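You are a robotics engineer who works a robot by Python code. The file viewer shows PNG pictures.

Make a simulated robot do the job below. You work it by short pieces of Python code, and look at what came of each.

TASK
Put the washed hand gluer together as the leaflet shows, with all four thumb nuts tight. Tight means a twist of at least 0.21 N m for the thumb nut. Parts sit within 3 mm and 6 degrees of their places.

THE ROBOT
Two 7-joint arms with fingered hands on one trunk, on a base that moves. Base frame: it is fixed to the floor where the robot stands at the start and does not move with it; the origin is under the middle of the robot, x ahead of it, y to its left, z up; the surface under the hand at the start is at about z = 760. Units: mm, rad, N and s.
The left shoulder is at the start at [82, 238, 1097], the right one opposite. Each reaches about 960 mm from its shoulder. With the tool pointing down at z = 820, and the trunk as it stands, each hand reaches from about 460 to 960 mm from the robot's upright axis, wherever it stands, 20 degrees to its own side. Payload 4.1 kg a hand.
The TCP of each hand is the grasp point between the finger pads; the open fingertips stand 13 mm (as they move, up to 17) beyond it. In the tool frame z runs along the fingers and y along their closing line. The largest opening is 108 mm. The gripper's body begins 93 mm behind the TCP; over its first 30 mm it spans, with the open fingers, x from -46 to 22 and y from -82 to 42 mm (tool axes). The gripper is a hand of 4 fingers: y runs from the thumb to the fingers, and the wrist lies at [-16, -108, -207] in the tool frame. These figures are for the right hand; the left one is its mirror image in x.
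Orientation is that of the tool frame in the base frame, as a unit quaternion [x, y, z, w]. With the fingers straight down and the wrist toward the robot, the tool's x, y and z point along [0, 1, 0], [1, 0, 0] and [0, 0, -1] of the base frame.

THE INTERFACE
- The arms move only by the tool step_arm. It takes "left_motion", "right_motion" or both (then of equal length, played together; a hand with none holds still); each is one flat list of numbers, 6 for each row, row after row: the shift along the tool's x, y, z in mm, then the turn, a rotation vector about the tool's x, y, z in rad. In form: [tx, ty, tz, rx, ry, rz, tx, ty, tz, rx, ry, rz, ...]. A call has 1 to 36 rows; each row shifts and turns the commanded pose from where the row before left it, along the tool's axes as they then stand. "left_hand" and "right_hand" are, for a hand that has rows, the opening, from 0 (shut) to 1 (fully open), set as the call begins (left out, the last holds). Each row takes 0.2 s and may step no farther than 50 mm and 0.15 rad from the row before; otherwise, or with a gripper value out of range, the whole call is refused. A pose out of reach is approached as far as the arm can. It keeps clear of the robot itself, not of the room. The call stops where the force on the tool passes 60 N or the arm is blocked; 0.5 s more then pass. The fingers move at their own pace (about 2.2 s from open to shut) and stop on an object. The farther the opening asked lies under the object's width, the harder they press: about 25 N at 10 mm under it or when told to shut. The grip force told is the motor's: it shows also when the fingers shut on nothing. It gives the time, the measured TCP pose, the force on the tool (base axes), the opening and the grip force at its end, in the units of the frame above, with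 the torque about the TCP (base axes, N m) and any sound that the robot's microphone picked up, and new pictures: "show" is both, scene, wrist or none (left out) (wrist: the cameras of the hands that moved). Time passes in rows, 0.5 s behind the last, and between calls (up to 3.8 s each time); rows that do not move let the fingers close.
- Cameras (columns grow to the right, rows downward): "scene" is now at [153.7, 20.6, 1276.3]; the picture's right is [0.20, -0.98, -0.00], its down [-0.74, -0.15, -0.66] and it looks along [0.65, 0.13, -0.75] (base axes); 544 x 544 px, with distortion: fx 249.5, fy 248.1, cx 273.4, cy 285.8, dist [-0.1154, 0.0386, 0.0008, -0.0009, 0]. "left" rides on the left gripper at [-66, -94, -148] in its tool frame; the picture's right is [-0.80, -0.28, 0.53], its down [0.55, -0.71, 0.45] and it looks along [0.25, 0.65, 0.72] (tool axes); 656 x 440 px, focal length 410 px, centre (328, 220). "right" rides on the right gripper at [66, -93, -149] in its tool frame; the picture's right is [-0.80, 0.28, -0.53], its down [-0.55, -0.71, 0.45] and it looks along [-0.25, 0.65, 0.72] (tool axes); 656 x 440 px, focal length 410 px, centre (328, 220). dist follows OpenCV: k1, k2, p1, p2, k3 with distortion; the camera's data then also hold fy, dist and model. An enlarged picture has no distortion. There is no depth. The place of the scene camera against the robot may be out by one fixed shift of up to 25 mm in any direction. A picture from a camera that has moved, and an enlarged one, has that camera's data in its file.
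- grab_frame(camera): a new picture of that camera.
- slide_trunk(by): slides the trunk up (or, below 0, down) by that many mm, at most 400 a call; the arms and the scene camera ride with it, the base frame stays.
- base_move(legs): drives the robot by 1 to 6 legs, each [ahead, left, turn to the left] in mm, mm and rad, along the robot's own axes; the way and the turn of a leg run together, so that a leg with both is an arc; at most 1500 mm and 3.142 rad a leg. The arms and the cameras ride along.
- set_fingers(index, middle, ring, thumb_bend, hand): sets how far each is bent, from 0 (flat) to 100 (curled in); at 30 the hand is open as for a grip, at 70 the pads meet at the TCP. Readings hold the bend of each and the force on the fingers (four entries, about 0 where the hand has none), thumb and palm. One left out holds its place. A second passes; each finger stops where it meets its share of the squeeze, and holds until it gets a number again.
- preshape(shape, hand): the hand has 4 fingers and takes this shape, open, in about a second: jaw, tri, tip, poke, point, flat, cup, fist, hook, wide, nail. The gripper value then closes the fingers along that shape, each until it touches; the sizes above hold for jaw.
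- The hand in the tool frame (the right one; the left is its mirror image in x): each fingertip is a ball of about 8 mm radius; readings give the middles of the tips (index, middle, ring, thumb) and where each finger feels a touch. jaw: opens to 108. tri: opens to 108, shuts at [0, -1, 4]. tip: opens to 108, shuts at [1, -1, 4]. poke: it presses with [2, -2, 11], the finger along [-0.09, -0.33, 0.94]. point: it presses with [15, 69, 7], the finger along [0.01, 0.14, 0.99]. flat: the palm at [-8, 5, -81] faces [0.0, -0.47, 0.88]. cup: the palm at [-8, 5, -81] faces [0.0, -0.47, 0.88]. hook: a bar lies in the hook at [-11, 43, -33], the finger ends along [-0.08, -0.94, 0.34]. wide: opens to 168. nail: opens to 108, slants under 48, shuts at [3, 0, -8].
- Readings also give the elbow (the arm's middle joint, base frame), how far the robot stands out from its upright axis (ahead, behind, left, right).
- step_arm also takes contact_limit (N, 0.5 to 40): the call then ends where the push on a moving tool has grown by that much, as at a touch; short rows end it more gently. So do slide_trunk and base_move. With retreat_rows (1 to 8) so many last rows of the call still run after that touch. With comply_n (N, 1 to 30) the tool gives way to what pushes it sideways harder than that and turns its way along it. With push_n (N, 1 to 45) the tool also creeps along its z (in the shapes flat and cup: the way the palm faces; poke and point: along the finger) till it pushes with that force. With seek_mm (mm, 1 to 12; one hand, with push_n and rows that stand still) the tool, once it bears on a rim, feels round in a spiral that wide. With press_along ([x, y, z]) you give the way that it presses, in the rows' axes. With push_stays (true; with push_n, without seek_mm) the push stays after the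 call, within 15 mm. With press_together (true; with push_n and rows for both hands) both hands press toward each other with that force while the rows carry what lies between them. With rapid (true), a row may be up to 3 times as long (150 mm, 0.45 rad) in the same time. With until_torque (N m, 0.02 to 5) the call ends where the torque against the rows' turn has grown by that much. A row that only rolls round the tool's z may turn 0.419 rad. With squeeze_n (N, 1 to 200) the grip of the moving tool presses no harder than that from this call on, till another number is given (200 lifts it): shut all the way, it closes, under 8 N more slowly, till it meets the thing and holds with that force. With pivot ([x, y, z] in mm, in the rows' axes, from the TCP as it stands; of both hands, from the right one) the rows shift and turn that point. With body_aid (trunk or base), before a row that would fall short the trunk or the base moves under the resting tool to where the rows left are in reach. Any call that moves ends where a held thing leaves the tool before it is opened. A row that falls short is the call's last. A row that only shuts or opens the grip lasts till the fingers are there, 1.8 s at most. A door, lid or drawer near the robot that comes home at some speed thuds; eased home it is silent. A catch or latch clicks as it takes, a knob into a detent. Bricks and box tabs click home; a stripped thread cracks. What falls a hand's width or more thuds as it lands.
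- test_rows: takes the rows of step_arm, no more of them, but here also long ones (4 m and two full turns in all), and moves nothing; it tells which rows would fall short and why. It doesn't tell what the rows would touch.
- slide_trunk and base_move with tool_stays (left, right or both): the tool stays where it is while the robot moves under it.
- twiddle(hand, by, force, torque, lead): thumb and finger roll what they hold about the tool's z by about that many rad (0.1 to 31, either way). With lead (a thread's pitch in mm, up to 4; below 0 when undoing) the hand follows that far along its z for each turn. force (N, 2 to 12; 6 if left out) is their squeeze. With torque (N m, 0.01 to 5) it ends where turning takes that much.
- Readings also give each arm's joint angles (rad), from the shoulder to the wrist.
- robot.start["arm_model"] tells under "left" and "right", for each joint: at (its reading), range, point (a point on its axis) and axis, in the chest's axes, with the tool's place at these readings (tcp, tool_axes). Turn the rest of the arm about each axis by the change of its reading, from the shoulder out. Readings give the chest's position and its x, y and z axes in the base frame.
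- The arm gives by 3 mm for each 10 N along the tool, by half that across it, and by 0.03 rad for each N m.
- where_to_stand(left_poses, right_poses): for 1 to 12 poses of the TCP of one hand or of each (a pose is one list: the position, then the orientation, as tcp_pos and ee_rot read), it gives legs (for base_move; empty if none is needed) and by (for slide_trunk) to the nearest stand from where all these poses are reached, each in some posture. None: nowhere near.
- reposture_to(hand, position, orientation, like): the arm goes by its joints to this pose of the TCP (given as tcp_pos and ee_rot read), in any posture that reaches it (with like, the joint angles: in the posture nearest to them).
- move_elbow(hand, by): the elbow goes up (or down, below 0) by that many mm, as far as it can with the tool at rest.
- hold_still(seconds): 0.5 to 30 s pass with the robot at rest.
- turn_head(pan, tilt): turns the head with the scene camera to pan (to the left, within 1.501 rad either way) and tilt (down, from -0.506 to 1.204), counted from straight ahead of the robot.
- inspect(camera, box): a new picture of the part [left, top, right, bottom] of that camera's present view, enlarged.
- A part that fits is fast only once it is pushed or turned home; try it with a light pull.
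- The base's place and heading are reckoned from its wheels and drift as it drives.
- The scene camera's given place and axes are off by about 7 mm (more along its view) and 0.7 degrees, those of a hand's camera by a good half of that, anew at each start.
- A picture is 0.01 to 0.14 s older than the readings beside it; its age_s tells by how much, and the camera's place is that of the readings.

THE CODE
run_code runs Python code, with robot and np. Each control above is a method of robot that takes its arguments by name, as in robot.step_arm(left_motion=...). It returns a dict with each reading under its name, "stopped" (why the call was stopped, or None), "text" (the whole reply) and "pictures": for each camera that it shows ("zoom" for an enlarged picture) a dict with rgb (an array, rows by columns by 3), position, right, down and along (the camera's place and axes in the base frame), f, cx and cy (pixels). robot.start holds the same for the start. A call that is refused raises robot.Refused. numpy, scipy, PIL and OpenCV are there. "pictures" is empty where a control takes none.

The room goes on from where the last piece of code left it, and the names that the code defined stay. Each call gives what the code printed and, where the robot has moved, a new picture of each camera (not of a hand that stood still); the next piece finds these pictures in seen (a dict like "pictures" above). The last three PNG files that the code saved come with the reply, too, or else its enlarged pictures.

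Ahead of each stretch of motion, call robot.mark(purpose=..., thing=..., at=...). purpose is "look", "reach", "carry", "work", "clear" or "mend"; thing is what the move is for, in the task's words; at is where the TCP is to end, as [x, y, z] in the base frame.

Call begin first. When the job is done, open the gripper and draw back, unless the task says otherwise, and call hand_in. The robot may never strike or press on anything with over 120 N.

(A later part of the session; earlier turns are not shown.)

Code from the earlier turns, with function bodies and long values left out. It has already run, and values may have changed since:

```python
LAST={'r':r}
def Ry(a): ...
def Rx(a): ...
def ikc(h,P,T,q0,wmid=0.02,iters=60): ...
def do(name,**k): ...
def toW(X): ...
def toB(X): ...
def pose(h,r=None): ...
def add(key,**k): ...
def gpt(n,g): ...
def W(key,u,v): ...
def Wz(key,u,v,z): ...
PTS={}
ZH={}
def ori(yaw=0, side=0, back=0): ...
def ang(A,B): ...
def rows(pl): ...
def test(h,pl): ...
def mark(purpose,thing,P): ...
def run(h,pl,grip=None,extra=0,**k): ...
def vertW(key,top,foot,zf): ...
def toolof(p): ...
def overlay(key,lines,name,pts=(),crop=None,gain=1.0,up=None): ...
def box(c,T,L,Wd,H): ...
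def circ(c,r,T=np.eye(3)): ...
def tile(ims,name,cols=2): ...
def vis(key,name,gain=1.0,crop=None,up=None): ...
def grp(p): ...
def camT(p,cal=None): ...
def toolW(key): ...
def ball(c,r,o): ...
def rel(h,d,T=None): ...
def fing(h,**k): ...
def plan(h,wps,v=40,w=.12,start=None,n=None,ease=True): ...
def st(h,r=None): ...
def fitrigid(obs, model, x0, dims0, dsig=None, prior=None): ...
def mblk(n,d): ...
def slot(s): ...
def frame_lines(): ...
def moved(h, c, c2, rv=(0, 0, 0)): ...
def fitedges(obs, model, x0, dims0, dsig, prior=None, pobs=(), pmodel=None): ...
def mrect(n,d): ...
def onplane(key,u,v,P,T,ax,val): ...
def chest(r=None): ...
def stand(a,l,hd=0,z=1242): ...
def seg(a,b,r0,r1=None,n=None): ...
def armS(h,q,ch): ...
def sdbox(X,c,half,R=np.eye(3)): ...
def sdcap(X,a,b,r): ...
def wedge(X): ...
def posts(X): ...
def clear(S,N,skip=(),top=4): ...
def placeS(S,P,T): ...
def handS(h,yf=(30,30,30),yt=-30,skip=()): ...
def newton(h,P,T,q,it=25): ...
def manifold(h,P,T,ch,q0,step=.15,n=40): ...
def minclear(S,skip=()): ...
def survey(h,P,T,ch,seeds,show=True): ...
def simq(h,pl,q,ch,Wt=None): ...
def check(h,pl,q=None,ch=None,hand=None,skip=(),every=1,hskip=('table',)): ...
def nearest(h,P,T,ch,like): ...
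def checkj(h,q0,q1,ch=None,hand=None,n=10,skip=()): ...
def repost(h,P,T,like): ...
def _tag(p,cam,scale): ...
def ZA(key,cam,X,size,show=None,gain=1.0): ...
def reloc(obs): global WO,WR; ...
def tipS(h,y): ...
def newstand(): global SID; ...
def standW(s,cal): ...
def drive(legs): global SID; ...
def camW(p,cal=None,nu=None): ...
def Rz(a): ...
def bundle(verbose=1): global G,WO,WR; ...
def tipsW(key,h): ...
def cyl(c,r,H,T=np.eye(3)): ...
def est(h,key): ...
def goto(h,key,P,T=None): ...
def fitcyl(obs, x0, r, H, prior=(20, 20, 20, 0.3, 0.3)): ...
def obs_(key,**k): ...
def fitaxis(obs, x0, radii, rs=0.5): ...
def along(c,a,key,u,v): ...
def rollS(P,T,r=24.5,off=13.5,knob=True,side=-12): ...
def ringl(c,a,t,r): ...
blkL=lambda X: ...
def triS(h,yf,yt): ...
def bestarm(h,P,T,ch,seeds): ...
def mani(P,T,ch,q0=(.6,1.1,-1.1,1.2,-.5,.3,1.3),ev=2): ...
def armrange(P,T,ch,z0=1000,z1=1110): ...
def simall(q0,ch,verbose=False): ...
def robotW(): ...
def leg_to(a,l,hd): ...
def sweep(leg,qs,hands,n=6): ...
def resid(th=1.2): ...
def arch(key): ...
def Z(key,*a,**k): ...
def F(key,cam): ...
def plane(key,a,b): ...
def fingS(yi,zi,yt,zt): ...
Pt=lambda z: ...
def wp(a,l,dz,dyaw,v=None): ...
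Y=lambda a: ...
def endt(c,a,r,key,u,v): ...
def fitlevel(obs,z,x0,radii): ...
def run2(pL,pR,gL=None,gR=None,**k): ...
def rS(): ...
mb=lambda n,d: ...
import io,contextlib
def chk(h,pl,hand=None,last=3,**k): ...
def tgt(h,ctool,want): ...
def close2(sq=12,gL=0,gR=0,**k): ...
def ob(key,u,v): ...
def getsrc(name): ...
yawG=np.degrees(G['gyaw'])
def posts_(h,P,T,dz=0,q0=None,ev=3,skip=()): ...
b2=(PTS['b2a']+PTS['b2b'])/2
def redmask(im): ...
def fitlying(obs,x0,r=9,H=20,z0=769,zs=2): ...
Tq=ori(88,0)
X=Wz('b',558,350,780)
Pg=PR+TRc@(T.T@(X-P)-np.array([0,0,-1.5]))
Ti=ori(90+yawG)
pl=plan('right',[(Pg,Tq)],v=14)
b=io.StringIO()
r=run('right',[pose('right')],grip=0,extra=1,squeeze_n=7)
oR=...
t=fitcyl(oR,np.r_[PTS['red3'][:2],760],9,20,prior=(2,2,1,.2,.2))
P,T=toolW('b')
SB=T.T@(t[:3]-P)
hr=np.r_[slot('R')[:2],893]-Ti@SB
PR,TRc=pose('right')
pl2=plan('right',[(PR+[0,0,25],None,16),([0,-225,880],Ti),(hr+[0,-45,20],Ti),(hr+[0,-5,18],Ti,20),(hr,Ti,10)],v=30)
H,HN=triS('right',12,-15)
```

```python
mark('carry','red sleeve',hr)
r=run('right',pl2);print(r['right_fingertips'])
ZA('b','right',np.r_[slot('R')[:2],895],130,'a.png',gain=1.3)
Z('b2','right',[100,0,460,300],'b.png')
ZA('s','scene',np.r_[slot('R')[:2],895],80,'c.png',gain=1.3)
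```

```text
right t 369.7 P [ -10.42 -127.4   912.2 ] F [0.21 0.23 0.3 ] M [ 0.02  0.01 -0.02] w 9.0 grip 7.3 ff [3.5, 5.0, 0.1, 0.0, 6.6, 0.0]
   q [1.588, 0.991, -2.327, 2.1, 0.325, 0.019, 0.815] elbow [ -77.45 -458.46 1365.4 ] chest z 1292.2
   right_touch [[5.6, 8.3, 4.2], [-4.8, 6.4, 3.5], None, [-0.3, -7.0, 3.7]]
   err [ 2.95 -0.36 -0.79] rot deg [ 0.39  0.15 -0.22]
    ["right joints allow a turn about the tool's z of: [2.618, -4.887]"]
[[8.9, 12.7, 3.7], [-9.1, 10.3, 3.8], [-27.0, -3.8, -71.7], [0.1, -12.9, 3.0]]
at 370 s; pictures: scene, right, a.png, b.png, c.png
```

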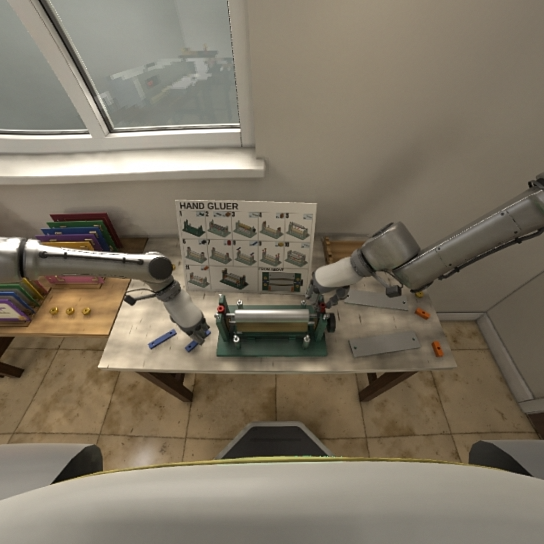

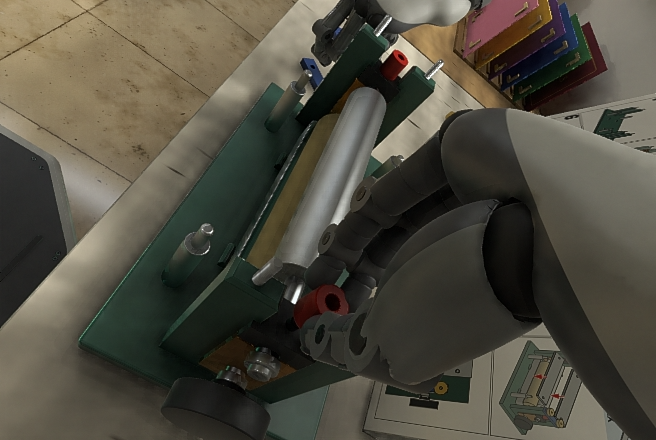

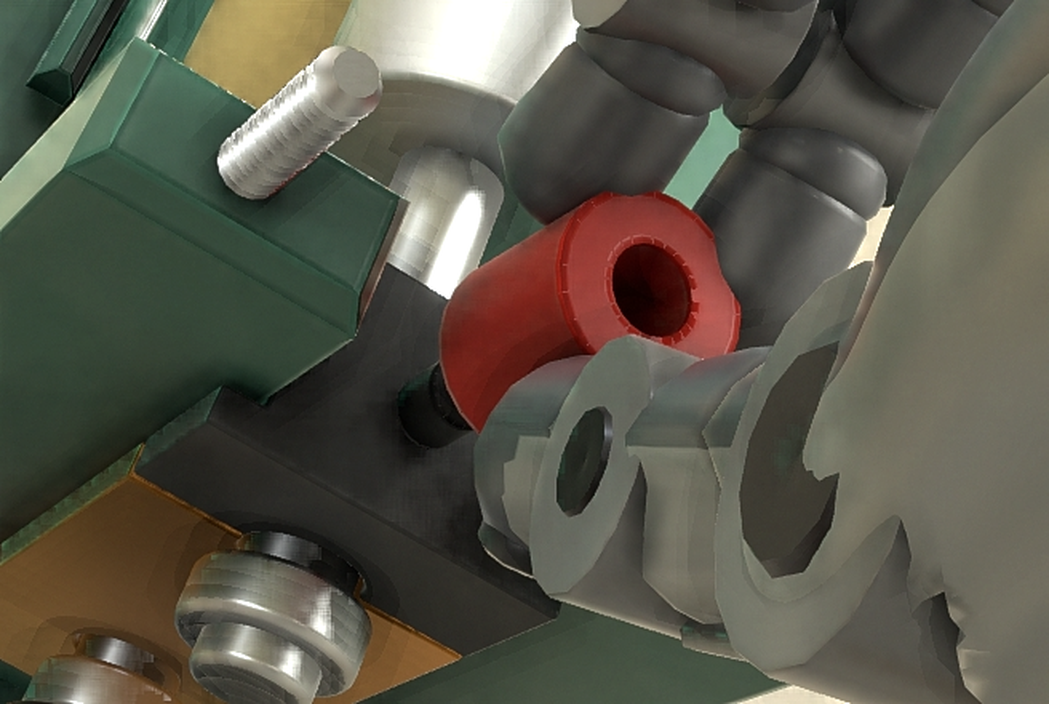

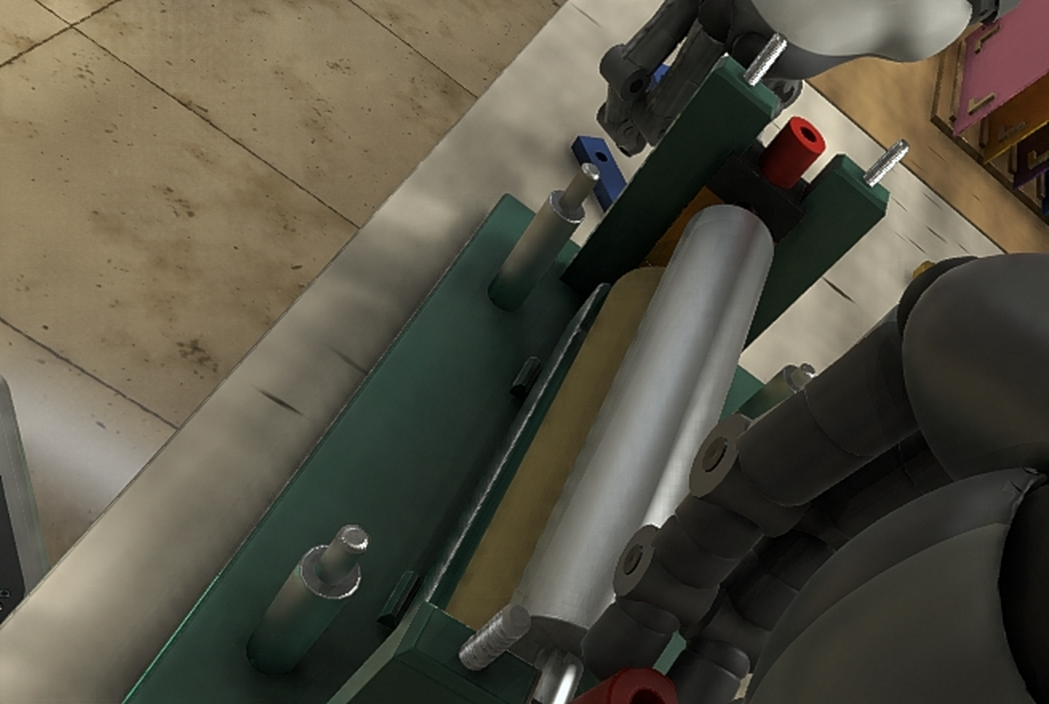

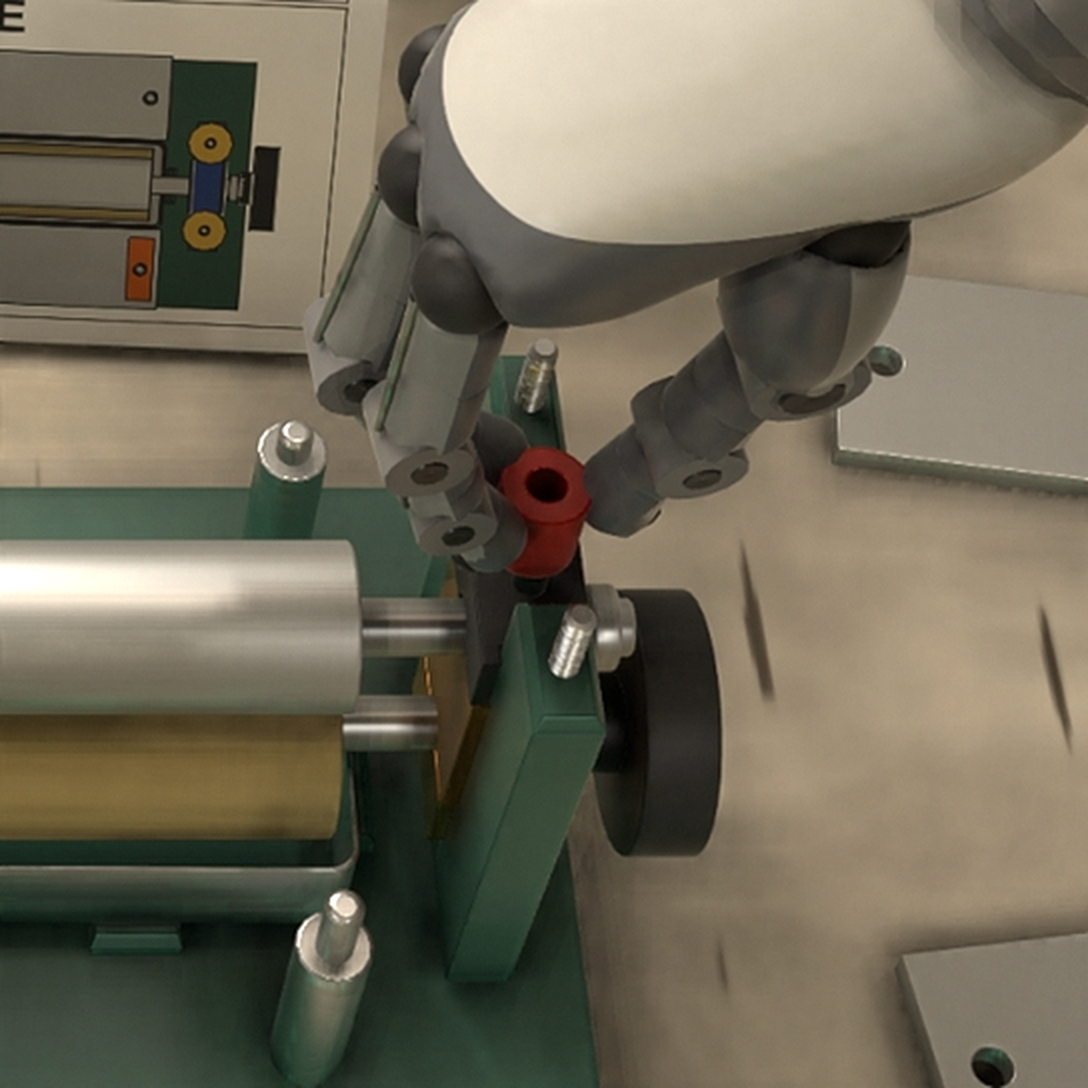

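```python
add('b',stud_RF=(356,74))
add('b2',stud_LF=(780,38),stud_LB=(903,144),pin_LF=(591,171),pin_RF=(354,538),stud_RF=(517,618),slvL=(808,134))
add('s',stud_RB=(544,347),stud_RF=(581,613),pin_RB=(294,432),pin_RF=(344,904),p2a=(993,1066))
bundle(0)
oR=[('b','top',[(597,195),(557,275),(690,208),(739,320),(580,335),(567,225)]),('b','hole',[(652,289)]),('b','bot',[(441,335),(452,295),(455,400),(475,428)]),('b','side',[(490,260),(545,226)]),
    ('s','hole',[(545,485)]),('s','top',[(543,447),(590,490),(552,523)]),('s','bot',[(535,578),(512,571),(562,568)]),('s','side',[(579,540)])]
t=fitcyl(oR,np.r_[slot('R')[:2],893],9,20,prior=(3,3,3,.2,.2))
print(PTS['bpR'],slot('R'));print(Wz('b2',808,134,897))
```

```text
bottom [ -12.28 -125.63  892.27] tilt [-0.54  1.12] sd [0.17 0.2  0.22] [0.73 0.56] res [-0.2   0.14 -0.02 -0.07 -0.13 -0.02 -0.12  0.11  0.02 -0.25 -0.1  -0.28 -0.25  0.05 -0.07  0.17  0.04  0.09 -0.35 -0.22 -0.11  0.28 -0.09  0.03  0.33]
[ -14.   -127.35  885.99] [ -14.1  -127.36]
[-10.43 145.72 897.  ]
at 370 s; pictures: none, as the robot has not moved
```

```python
PR,TRc=pose('right');d=np.array([-1.8,-1.7,0])
pl=plan('right',[(PR+d+[0,0,-3],None),(PR+d+[0,0,-17],None)],v=3.5,ease=False)
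r=run('right',pl,contact_limit=3.5)
print('went',(pose('right')[0]-PR).round(1))
ZA('b','right',np.r_[slot('R')[:2],890],130,'a.png',gain=1.3)
ZA('s','scene',np.r_[slot('R')[:2],895],80,'c.png',gain=1.3)
```

```text
STOPPED: stopped in row 6 (right hand): the force on the tool changed by as much as was asked; the commanded pose now lies on the row's line, as far along as the tool got
right t 371.8 P [ -12.73 -128.55  898.7 ] F [-0.9   0.19  0.4 ] M [-0.03  0.03  0.01] w 9.2 grip 5.8 ff [2.5, 6.3, 0.0, 0.0, 5.7, 0.0]
   q [1.539, 0.986, -2.306, 2.086, 0.314, 0.005, 0.801] elbow [ -81.58 -461.87 1352.2 ] chest z 1292.2
   right_touch [[5.6, 9.4, 3.7], [-8.1, 7.5, 4.0], None, [0.0, -6.8, 2.9]]
   err [-0.48  0.54  3.5 ] rot deg [-0.  0.  0.]
    ["right joints allow a turn about the tool's z of: [2.618, -4.887]", "stopped in row 6 (right hand): the force on the tool changed by as much as was asked; the commanded pose now lies on the row's line, as far along as the tool got"]
went [ -2.3  -1.2 -13.5]
at 372 s; pictures: scene, right, a.png, c.png
```

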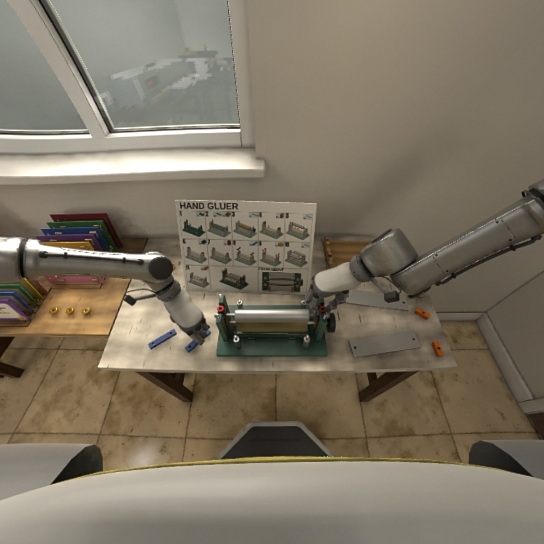

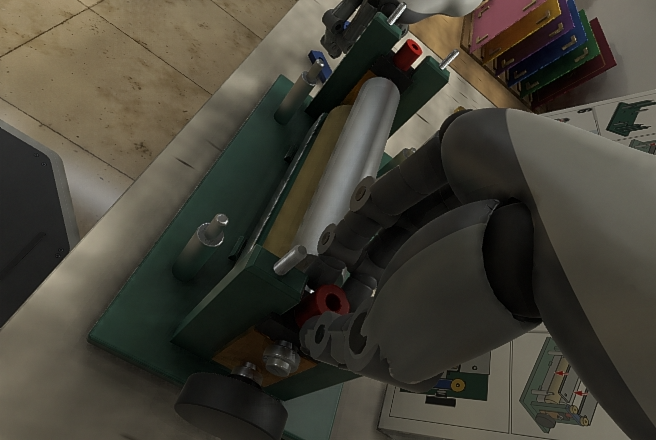

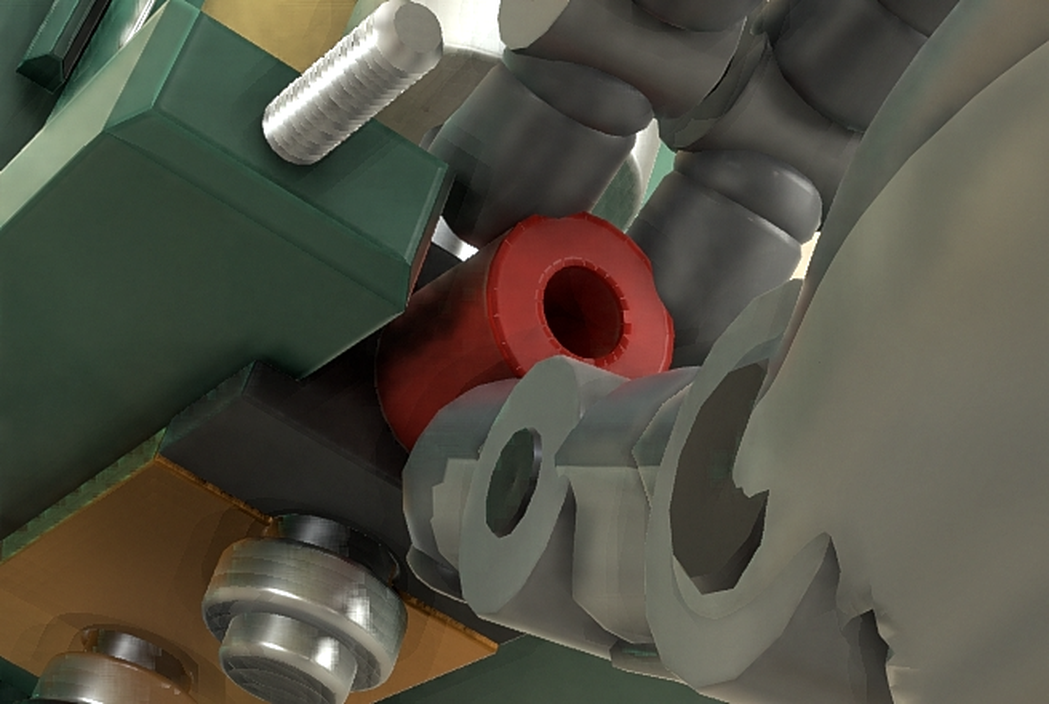

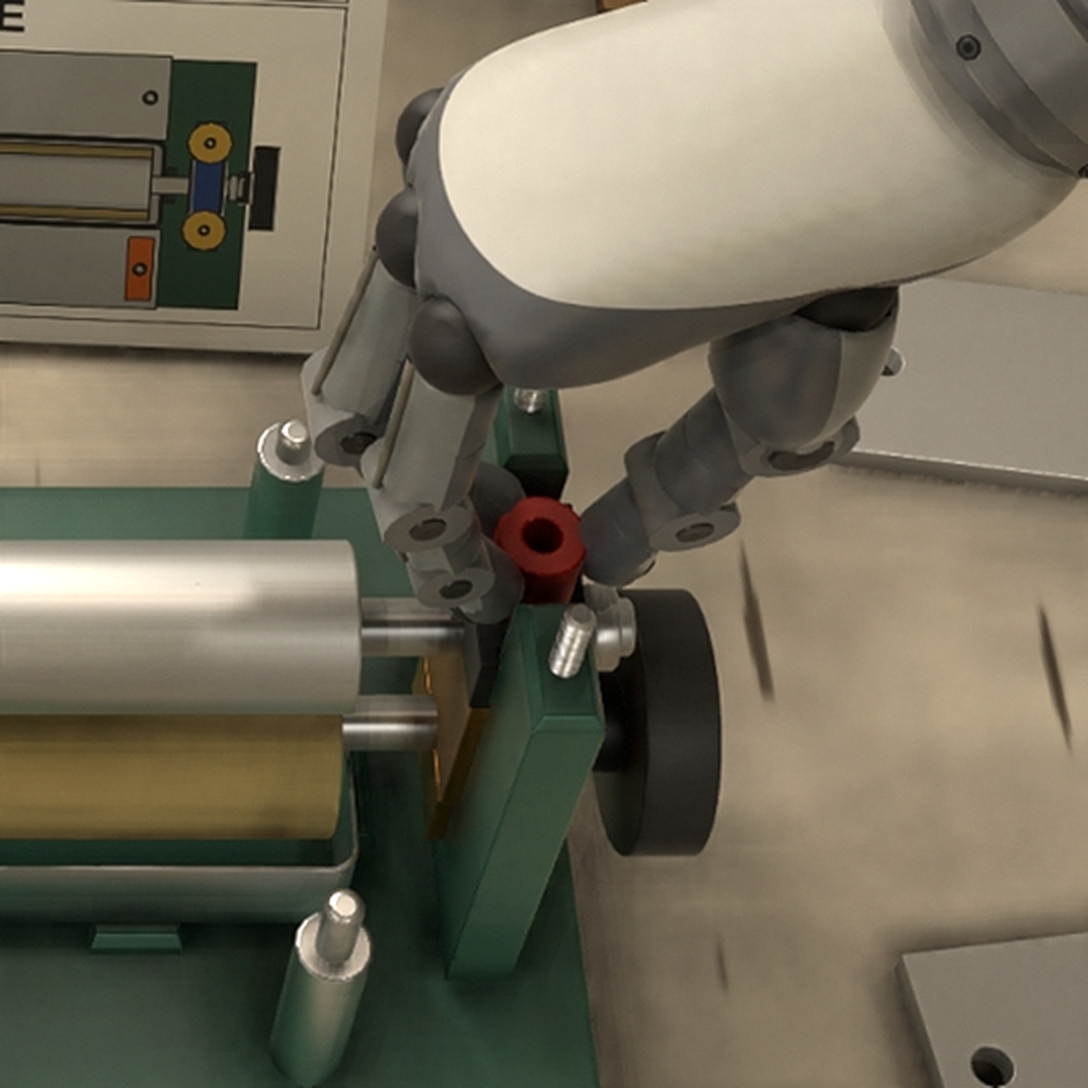

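```python
ZA('a','left',b2,170,'a.png',gain=1.2)
ZA('n1','scene',PTS['nut1'],25,'b.png',gain=1.3)
ZA('s','scene',b2,70,'c.png',gain=1.1)
```

```text
at 372 s; pictures: a.png, b.png, c.png
```

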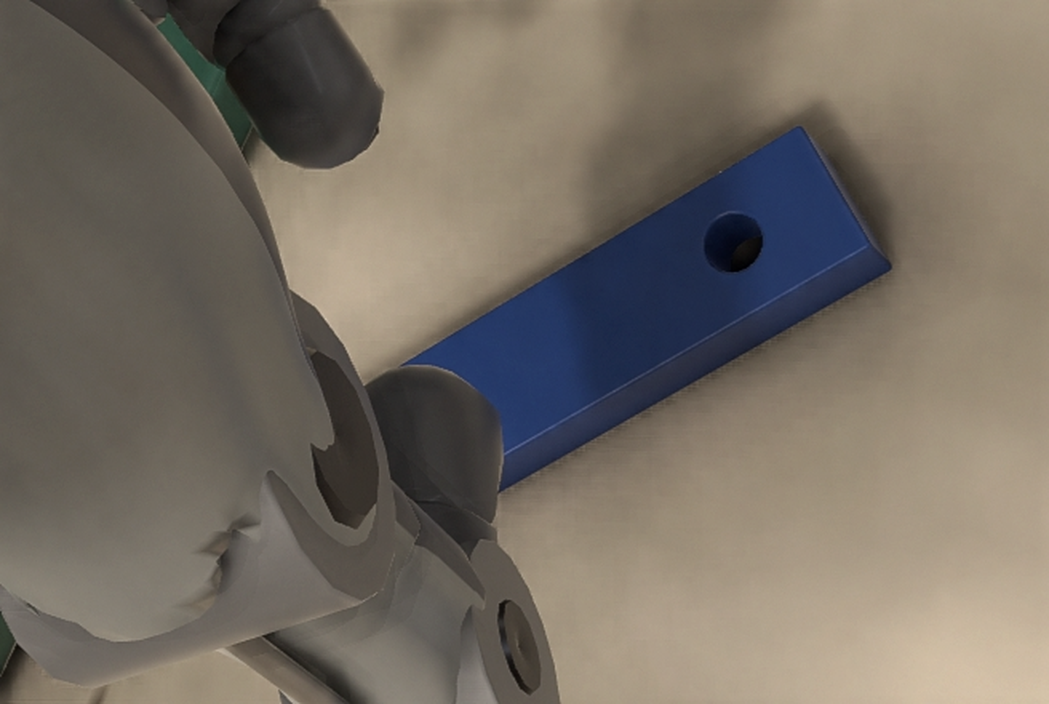

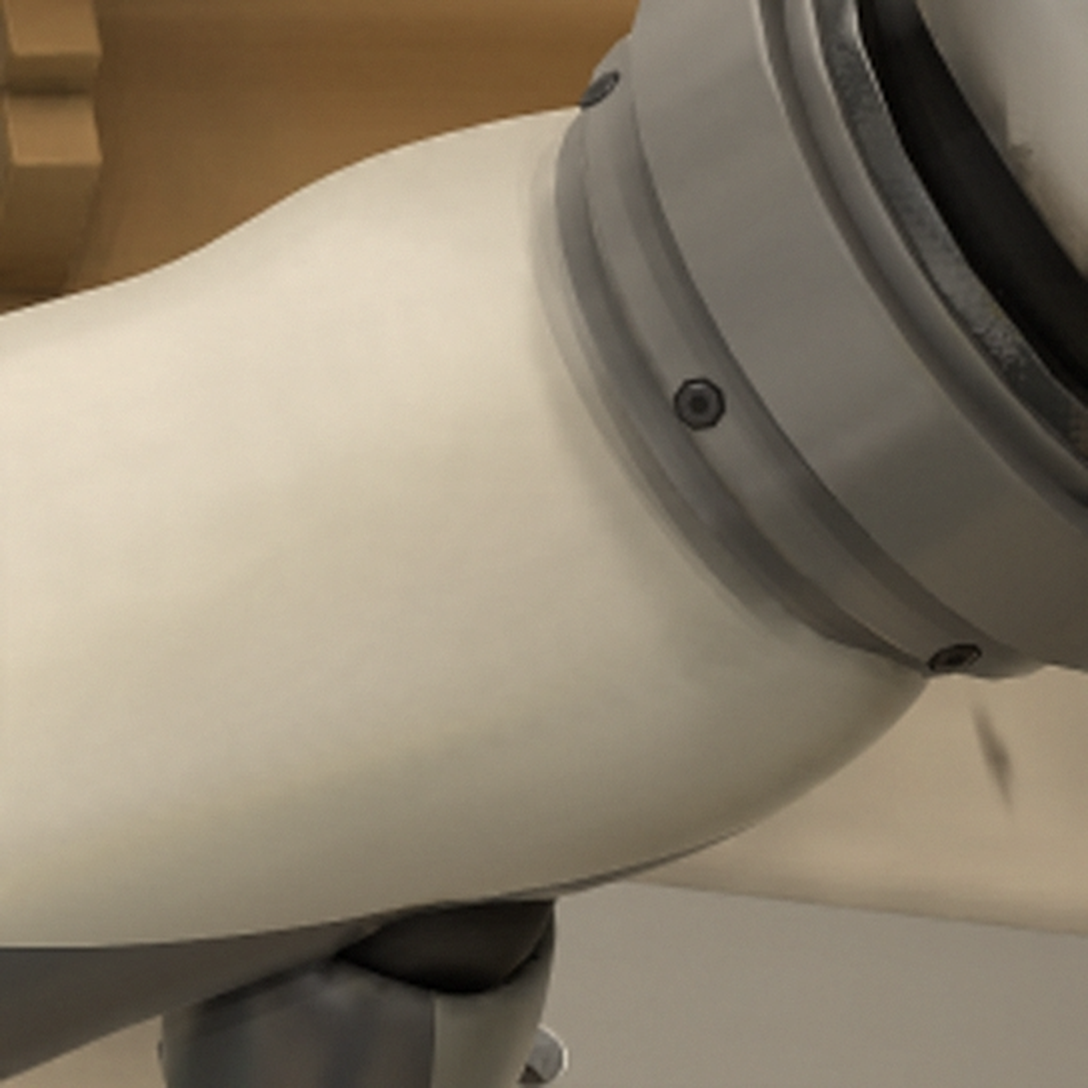

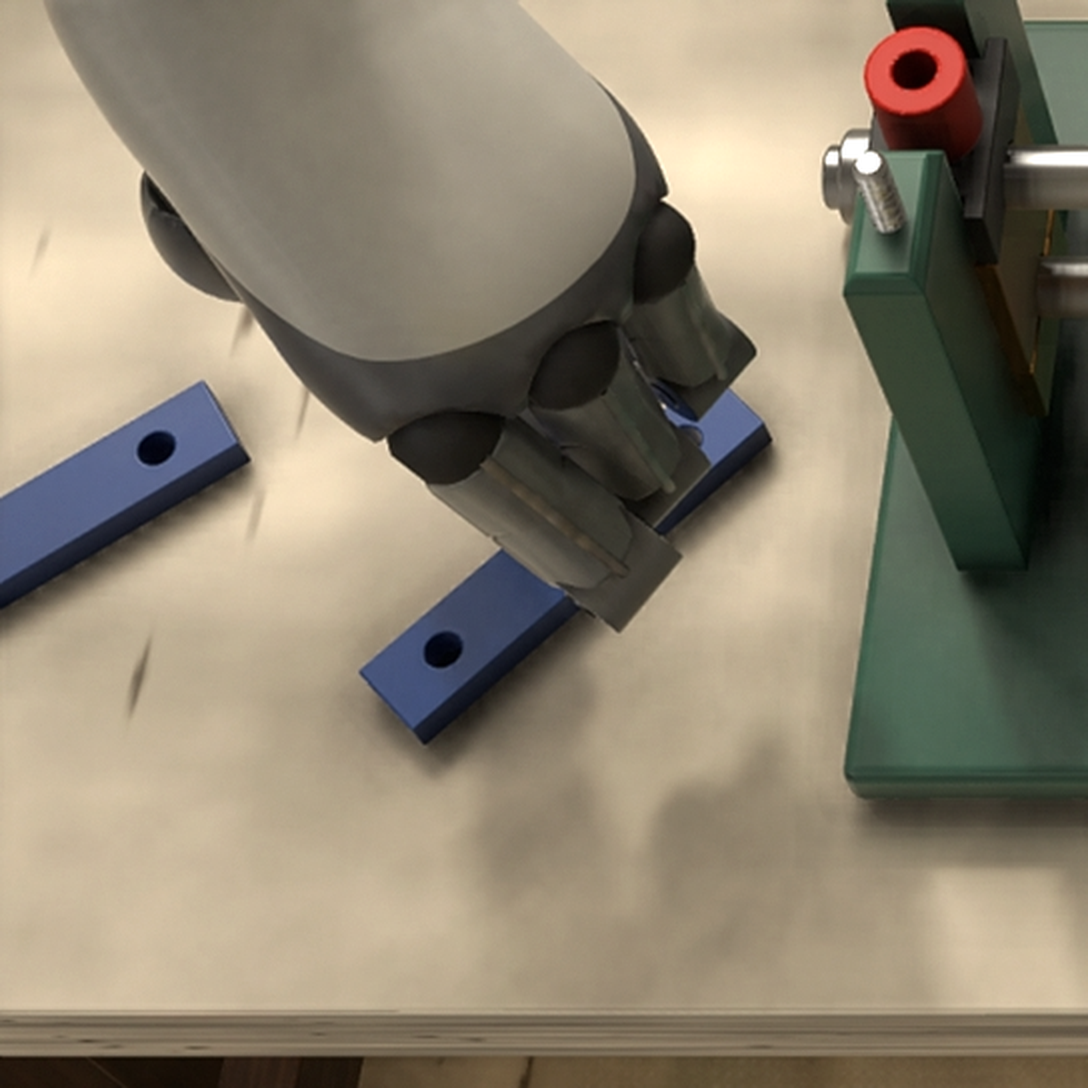

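```python
add('a',b2a=(734,242));add('s',b2a=(443,649),b1b=(156,447),stud_LF=(868,162),slvL=(914,69))
bundle(0);print(PTS['slvL'],PTS['b2a'],PTS['b2b'])
zb=768.4
ha=Wz('a',734,242,zb);e1=Wz('a',800,127,zb)-Wz('a',410,361,zb);e2=Wz('a',868,246,zb)-Wz('a',506,453,zb)
u=e1/np.linalg.norm(e1)+e2/np.linalg.norm(e2);u/=np.linalg.norm(u)
cB=ha-30*u;P,T=toolW('a');print('bar centre',cB,b2,'in tool',T.T@(cB-P),'axis in tool',T.T@u,P,pose('left')[0])
PR,TRc=pose('right');n1=PTS['nut1']
for yy in (60,80):
  for via in ((80,-5),(95,-10),(70,-15)):
    pR=plan('right',[(PR+[0,0,35],None,14),([20,-190,935],ori(*via)),([150,-255,850],ori(yy)),(np.r_[n1[:2],812],ori(yy))],v=35)
    _=chk('right',pR,hand=triS('right',22,-22))
```

```text
[-11.17 142.3  898.4 ] [-66.83 251.29 768.24] [-22.7  210.61 768.2 ]
bar centre [-44.76 230.93 768.4 ] [-44.85 230.99 768.46] in tool [ 0.34  1.29 32.85] axis in tool [-1.   -0.01 -0.  ] [-44.28 232.13 801.25] [-43.71 233.3  802.  ]
right 14 rows; min lim 0.09 min clear [(6, 'middle', 'posts', '0'), (7, 'middle', 'posts', '1')] q_end [ 1.33  0.9  -2.26  1.42  0.6   0.26  0.87]
right 15 rows; min lim -0.08 min clear [(6, 'middle', 'posts', '0'), (7, 'middle', 'posts', '1')] q_end [ 1.35  0.9  -2.28  1.43  0.66  0.26  0.82]
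right 15 rows; min lim 0.06 min clear [(6, 'middle', 'posts', '0'), (6, 'middle', 'posts', '5')] q_end [ 1.34  0.9  -2.27  1.42  0.61  0.26  0.86]
right 14 rows; min lim 0.07 min clear [(6, 'middle', 'posts', '0'), (7, 'middle', 'posts', '1')] q_end [ 1.4   0.77 -2.48  1.21  0.52  0.63  0.8 ]
right 14 rows; min lim -0.08 min clear [(6, 'middle', 'posts', '0'), (7, 'middle', 'posts', '1')] q_end [ 1.41  0.76 -2.51  1.21  0.56  0.63  0.78]
right 15 rows; min lim 0.04 min clear [(6, 'middle', 'posts', '0'), (6, 'middle', 'posts', '5')] q_end [ 1.4   0.77 -2.48  1.21  0.53  0.63  0.8 ]
at 372 s; pictures: none, as the robot has not moved
```

```python
print(getsrc('checkj'));print(getsrc('repost'))
ch=chest();Pn=np.r_[n1[:2],815]
qA=simq('right',plan('right',[(PR+[0,0,38],None)],v=14),LAST['r']['right_joint angles'],ch)[-1]
qB=nearest('right',Pn,ori(70),ch,np.array([.95,1.0,-1.3,1.3,1.9,-.7,-.9]));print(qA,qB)
H,HN=triS('right',22,-22)
for s_ in np.linspace(0,1,11):
    q=qA+(qB-qA)*s_;S,N,p,t=armS('right',q,ch);print(p.round(),round(np.degrees(np.arccos(-t[2,2]))),clear(S,N,(),1)[0],clear(placeS(H,p,t),HN,(),1)[0])
```

```text
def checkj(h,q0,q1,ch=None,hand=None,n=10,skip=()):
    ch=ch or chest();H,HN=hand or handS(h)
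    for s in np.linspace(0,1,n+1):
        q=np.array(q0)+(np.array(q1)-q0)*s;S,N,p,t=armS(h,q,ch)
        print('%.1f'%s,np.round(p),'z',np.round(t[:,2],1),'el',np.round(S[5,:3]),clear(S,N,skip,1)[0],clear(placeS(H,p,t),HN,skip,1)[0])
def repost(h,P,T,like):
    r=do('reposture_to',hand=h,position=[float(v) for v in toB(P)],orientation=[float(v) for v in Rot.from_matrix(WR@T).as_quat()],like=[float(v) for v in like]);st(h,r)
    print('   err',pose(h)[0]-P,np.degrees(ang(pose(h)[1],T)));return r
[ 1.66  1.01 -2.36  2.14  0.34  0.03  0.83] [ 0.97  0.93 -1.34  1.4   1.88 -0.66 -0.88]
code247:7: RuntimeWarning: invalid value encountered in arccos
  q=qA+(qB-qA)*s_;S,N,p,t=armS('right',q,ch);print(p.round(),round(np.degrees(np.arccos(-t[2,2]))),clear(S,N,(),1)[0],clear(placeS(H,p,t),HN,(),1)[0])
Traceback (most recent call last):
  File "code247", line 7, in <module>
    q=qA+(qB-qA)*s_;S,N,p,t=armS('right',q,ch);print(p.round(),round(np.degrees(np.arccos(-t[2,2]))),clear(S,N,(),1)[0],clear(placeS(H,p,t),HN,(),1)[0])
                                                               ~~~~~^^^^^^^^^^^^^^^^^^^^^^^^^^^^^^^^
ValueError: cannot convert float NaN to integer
at 372 s; pictures: none, as the robot has not moved
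```

```python
checkj('right',qA,qB,hand=triS('right',22,-22))
```

```text
0.0 [ -18. -129.  937.] z [-0.  0. -1.] el [ -86. -460. 1388.] (204, 'wrist', 'posts') (22, 'index', 'posts')
0.1 [  35. -129.  927.] z [ 0.1  0.  -1. ] el [ -83. -462. 1368.] (191, 'wrist', 'posts') (14, 'index', 'posts')
0.2 [  82. -136.  918.] z [ 0.2 -0.  -1. ] el [ -81. -464. 1347.] (180, 'wrist', 'posts') (43, 'index', 'posts')
0.3 [ 122. -149.  908.] z [ 0.2 -0.1 -1. ] el [ -81. -466. 1327.] (170, 'wrist', 'posts') (48, 'middle', 'leaflet')
0.4 [ 154. -167.  898.] z [ 0.2 -0.1 -1. ] el [ -82. -469. 1306.] (165, 'wrist', 'posts') (25, 'middle', 'leaflet')
0.5 [ 177. -187.  885.] z [ 0.2 -0.1 -1. ] el [ -85. -471. 1286.] (163, 'wrist', 'posts') (23, 'middle', 'leaflet')
0.6 [ 190. -208.  871.] z [ 0.2 -0.1 -1. ] el [ -89. -474. 1266.] (167, 'wrist', 'posts') (35, 'index', 'leaflet')
0.7 [ 196. -228.  856.] z [ 0.1 -0.1 -1. ] el [ -95. -477. 1246.] (174, 'wrist', 'posts') (37, 'middle', 'rack')
0.8 [ 195. -244.  841.] z [ 0.1 -0.1 -1. ] el [-102. -480. 1227.] (179, 'wrist', 'leaflet') (27, 'middle', 'rack')
0.9 [ 188. -257.  827.] z [ 0.  -0.1 -1. ] el [-110. -483. 1208.] (181, 'wrist', 'leaflet') (30, 'middle', 'rack')
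1.0 [ 179. -265.  815.] z [ 0.  0. -1.] el [-120. -487. 1190.] (183, 'wrist', 'rack') (37, 'middle', 'rack')
at 372 s; pictures: none, as the robot has not moved
```

```python
PR,TRc=pose('right');PL,TLc=pose('left')
pR=[(PR,TRc)]*3+plan('right',[(PR+[0,0,36],None,14),([-8,-175,940],None),([10,-225,935],ori(85))],v=30)
qs=chk('right',pR,hand=triS('right',22,-22));checkj('right',qs[-1],qB,hand=tipS('right',35),n=5)
Pb=PL+(cB-toolW('a')[0]);Pb[2]=PL[2]-(toolW('a')[0][2]-766)
Pb=Pb-TLc@[0,-0.2,0]
pL=plan('left',[(Pb,None)],n=len(pR)-1)
mark('clear','red sleeve',[10,-225,935])
r=run2(pL,pR,None,0.28)
ZA('a','left',b2,170,'a.png',gain=1.2)
ZA('s','scene',np.r_[slot('R')[:2],895],80,'c.png',gain=1.3)
```

```text
right 12 rows; min lim 0.06 min clear [(6, 'middle', 'posts', '0'), (6, 'middle', 'posts', '1')] q_end [ 1.7   1.16 -2.51  2.05  0.31  0.21  0.77]
0.0 [   5. -225.  936.] z [ 0.  0. -1.] el [-125. -500. 1406.] (262, 'wrist', 'posts') (54, 'index', 'posts')
0.2 [ 107. -226.  919.] z [ 0.2 -0.  -1. ] el [-110. -496. 1366.] (234, 'wrist', 'posts') (92, 'index', 'posts')
0.4 [ 177. -242.  901.] z [ 0.3 -0.1 -1. ] el [-102. -492. 1323.] (207, 'wrist', 'posts') (70, 'index', 'leaflet')
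0.6 [ 208. -263.  874.] z [ 0.2 -0.2 -1. ] el [-101. -490. 1279.] (195, 'wrist', 'posts') (52, 'index', 'rack')
0.8 [ 204. -274.  842.] z [ 0.1 -0.1 -1. ] el [-107. -488. 1234.] (193, 'wrist', 'leaflet') (31, 'index', 'rack')
1.0 [ 179. -265.  815.] z [ 0.  0. -1.] el [-120. -487. 1190.] (183, 'wrist', 'rack') (37, 'index', 'rack')
left t 374.5 P [-44.92 230.12 766.6 ] F [ 0.39  0.37 -0.7 ] M [ 0.03 -0.03 -0.01] w 28.0 grip 0.0 ff [0.0, 0.1, 0.0, 0.0, 0.0, 0.0]
   q [1.005, 1.004, -1.646, 1.822, 1.939, -0.86, -1.639] elbow [-130.55  494.3  1203.4 ] chest z 1291.9
   err [-0.6  -1.83 -0.15] rot deg [ 0.  0. -0.]
right t 374.5 P [   9.68 -225.14  933.1 ] F [-0.41  0.3   0.3 ] M [-0.01  0.06  0.05] w 29.8 grip 0.0 ff [0.1, 0.0, 0.0, 0.0, 0.0, 0.0]
   q [1.7, 1.155, -2.512, 2.044, 0.314, 0.218, 0.775] elbow [-124.6  -496.85 1405.3 ] chest z 1291.9
   err [-0.32 -0.14 -1.9 ] rot deg [0.09 0.33 0.14]
at 374 s; pictures: scene, right, left, a.png, c.png
```

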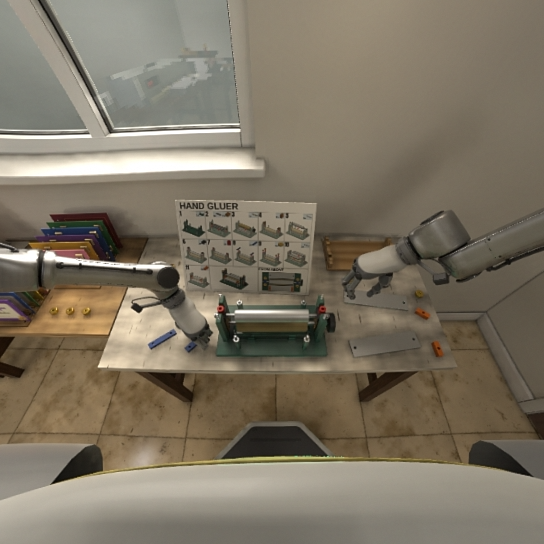

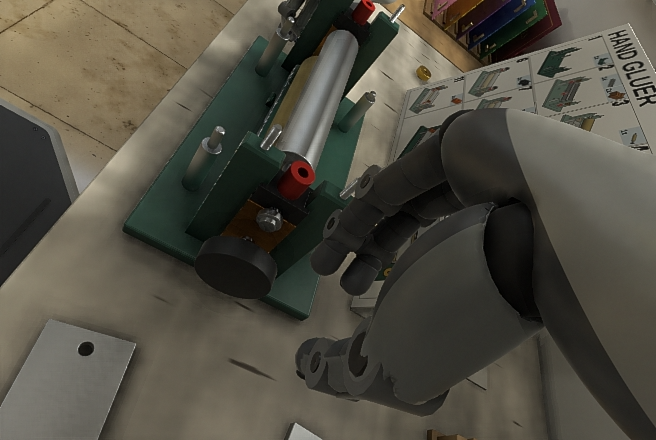

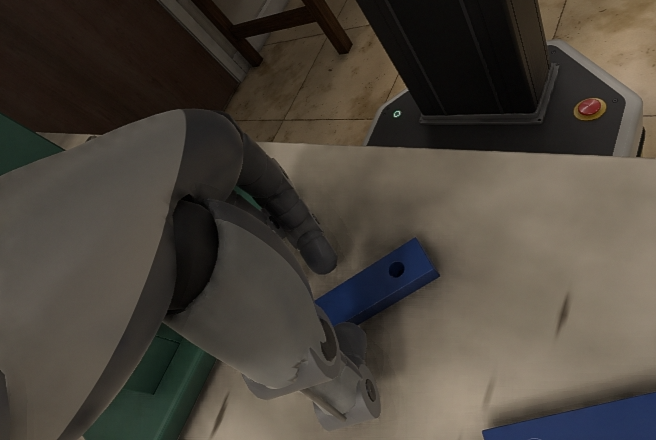

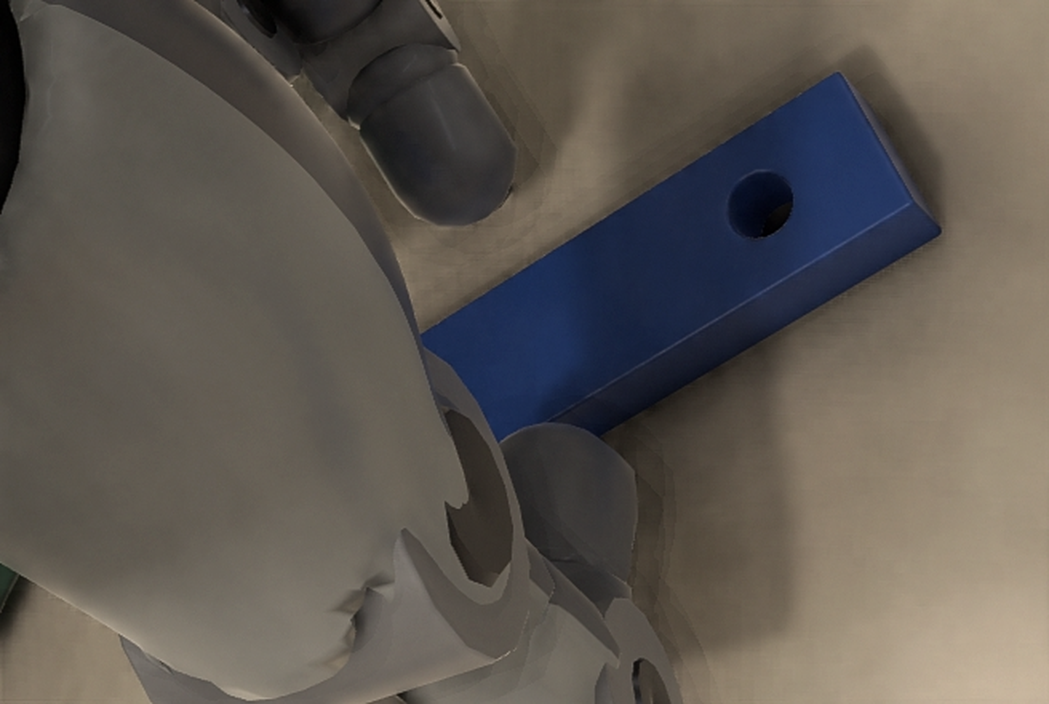

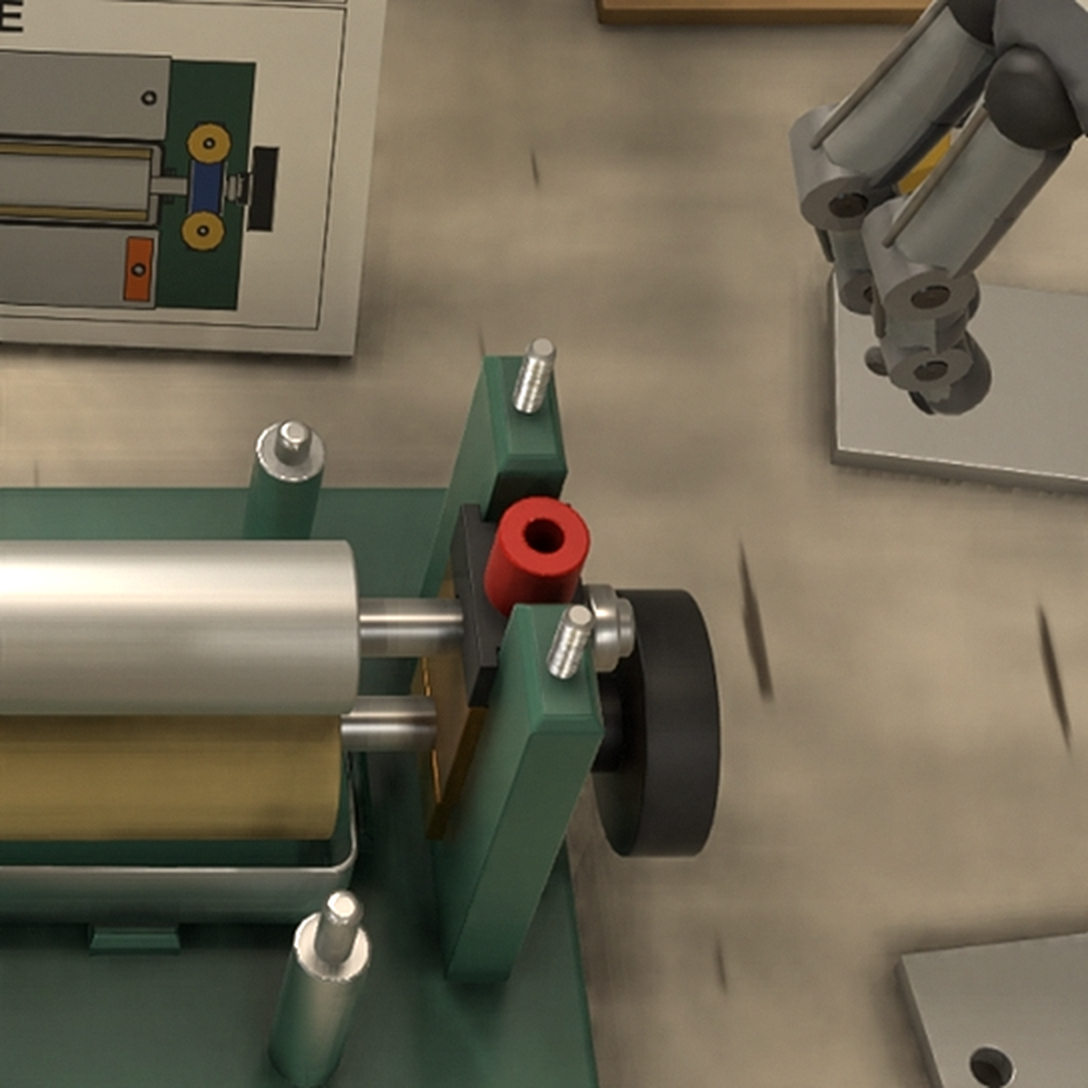

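```python
ZA('b','right',np.r_[slot('R')[:2],895],130,'b.png',gain=1.3)
mark('reach','thumb nut',np.r_[n1[:2],775])
r=do('preshape',shape='tip',hand='right')
r=repost('right',Pn+[0,0,5],ori(70),qB)
mark('reach','blue bar',np.r_[b2[:2],763])
r=run('left',[pose('left')],extra=4,push_n=3)
print(r['left_fingertips'])
r=run('left',[pose('left')],grip=0,extra=1,squeeze_n=6,push_n=3)
print(r['left_fingertips'])
ZA('a','left',b2,170,'a.png',gain=1.2)
ZA('n1','right',PTS['nut1'],90,'c.png',gain=1.3)
```

```text
right t 377.9 P [ 178.71 -265.84  819.4 ] F [0.  0.  0.3] M [ 0.03 -0.03  0.  ] w 100.3 grip 0.1 ff [0.0, 0.1, 0.1, 0.1, 0.0, 0.0]
   q [0.937, 0.946, -1.278, 1.44, 1.829, -0.682, -0.841] elbow [-130.11 -492.06 1189.1 ] chest z 1292.1
   err [-0.14 -0.81 -0.6 ] 0.3013755918377182
left t 379.3 P [-45.98 230.7  762.4 ] F [ 0.41 -0.3  -0.6 ] M [-0.   -0.01  0.  ] w 28.0 grip 0.0 ff [0.0, 0.0, 0.0, 0.0, 0.0, 0.0]
   q [1.007, 0.997, -1.658, 1.813, 1.943, -0.852, -1.646] elbow [-128.85  491.01 1206.  ] chest z 1292.0
   err [ 0.18  1.13 -4.3 ] rot deg [ 0.1  -0.06 -0.11]
    ["left joints allow a turn about the tool's z of: [3.142, -0.698]"]
[[-1.6, 22.0, -6.8], [8.6, -4.6, -50.5], [26.9, -6.8, -60.1], [0.9, -22.3, -9.1]]
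left t 381.5 P [-46.13 231.32 760.7 ] F [ 0.68 -0.2   2.2 ] M [0.03 0.03 0.01] w 14.9 grip 6.2 ff [5.3, 0.0, 0.0, 0.1, 6.5, 0.0]
   q [1.005, 0.995, -1.658, 1.81, 1.943, -0.852, -1.648] elbow [-128.85  491.01 1206.  ] chest z 1292.0
   left_touch [[-3.2, 8.6, -7.9], None, None, [-1.4, -11.0, -7.0]]
   err [-0.16  0.62 -1.7 ] rot deg [0. 0. 0.]
    ["left joints allow a turn about the tool's z of: [3.142, -0.698]"]
[[-3.0, 14.5, -8.3], [9.0, -4.4, -60.1], [26.9, -5.5, -68.8], [-0.5, -15.9, -9.9]]
at 383 s; pictures: scene, right, left, b.png, a.png, c.png
```

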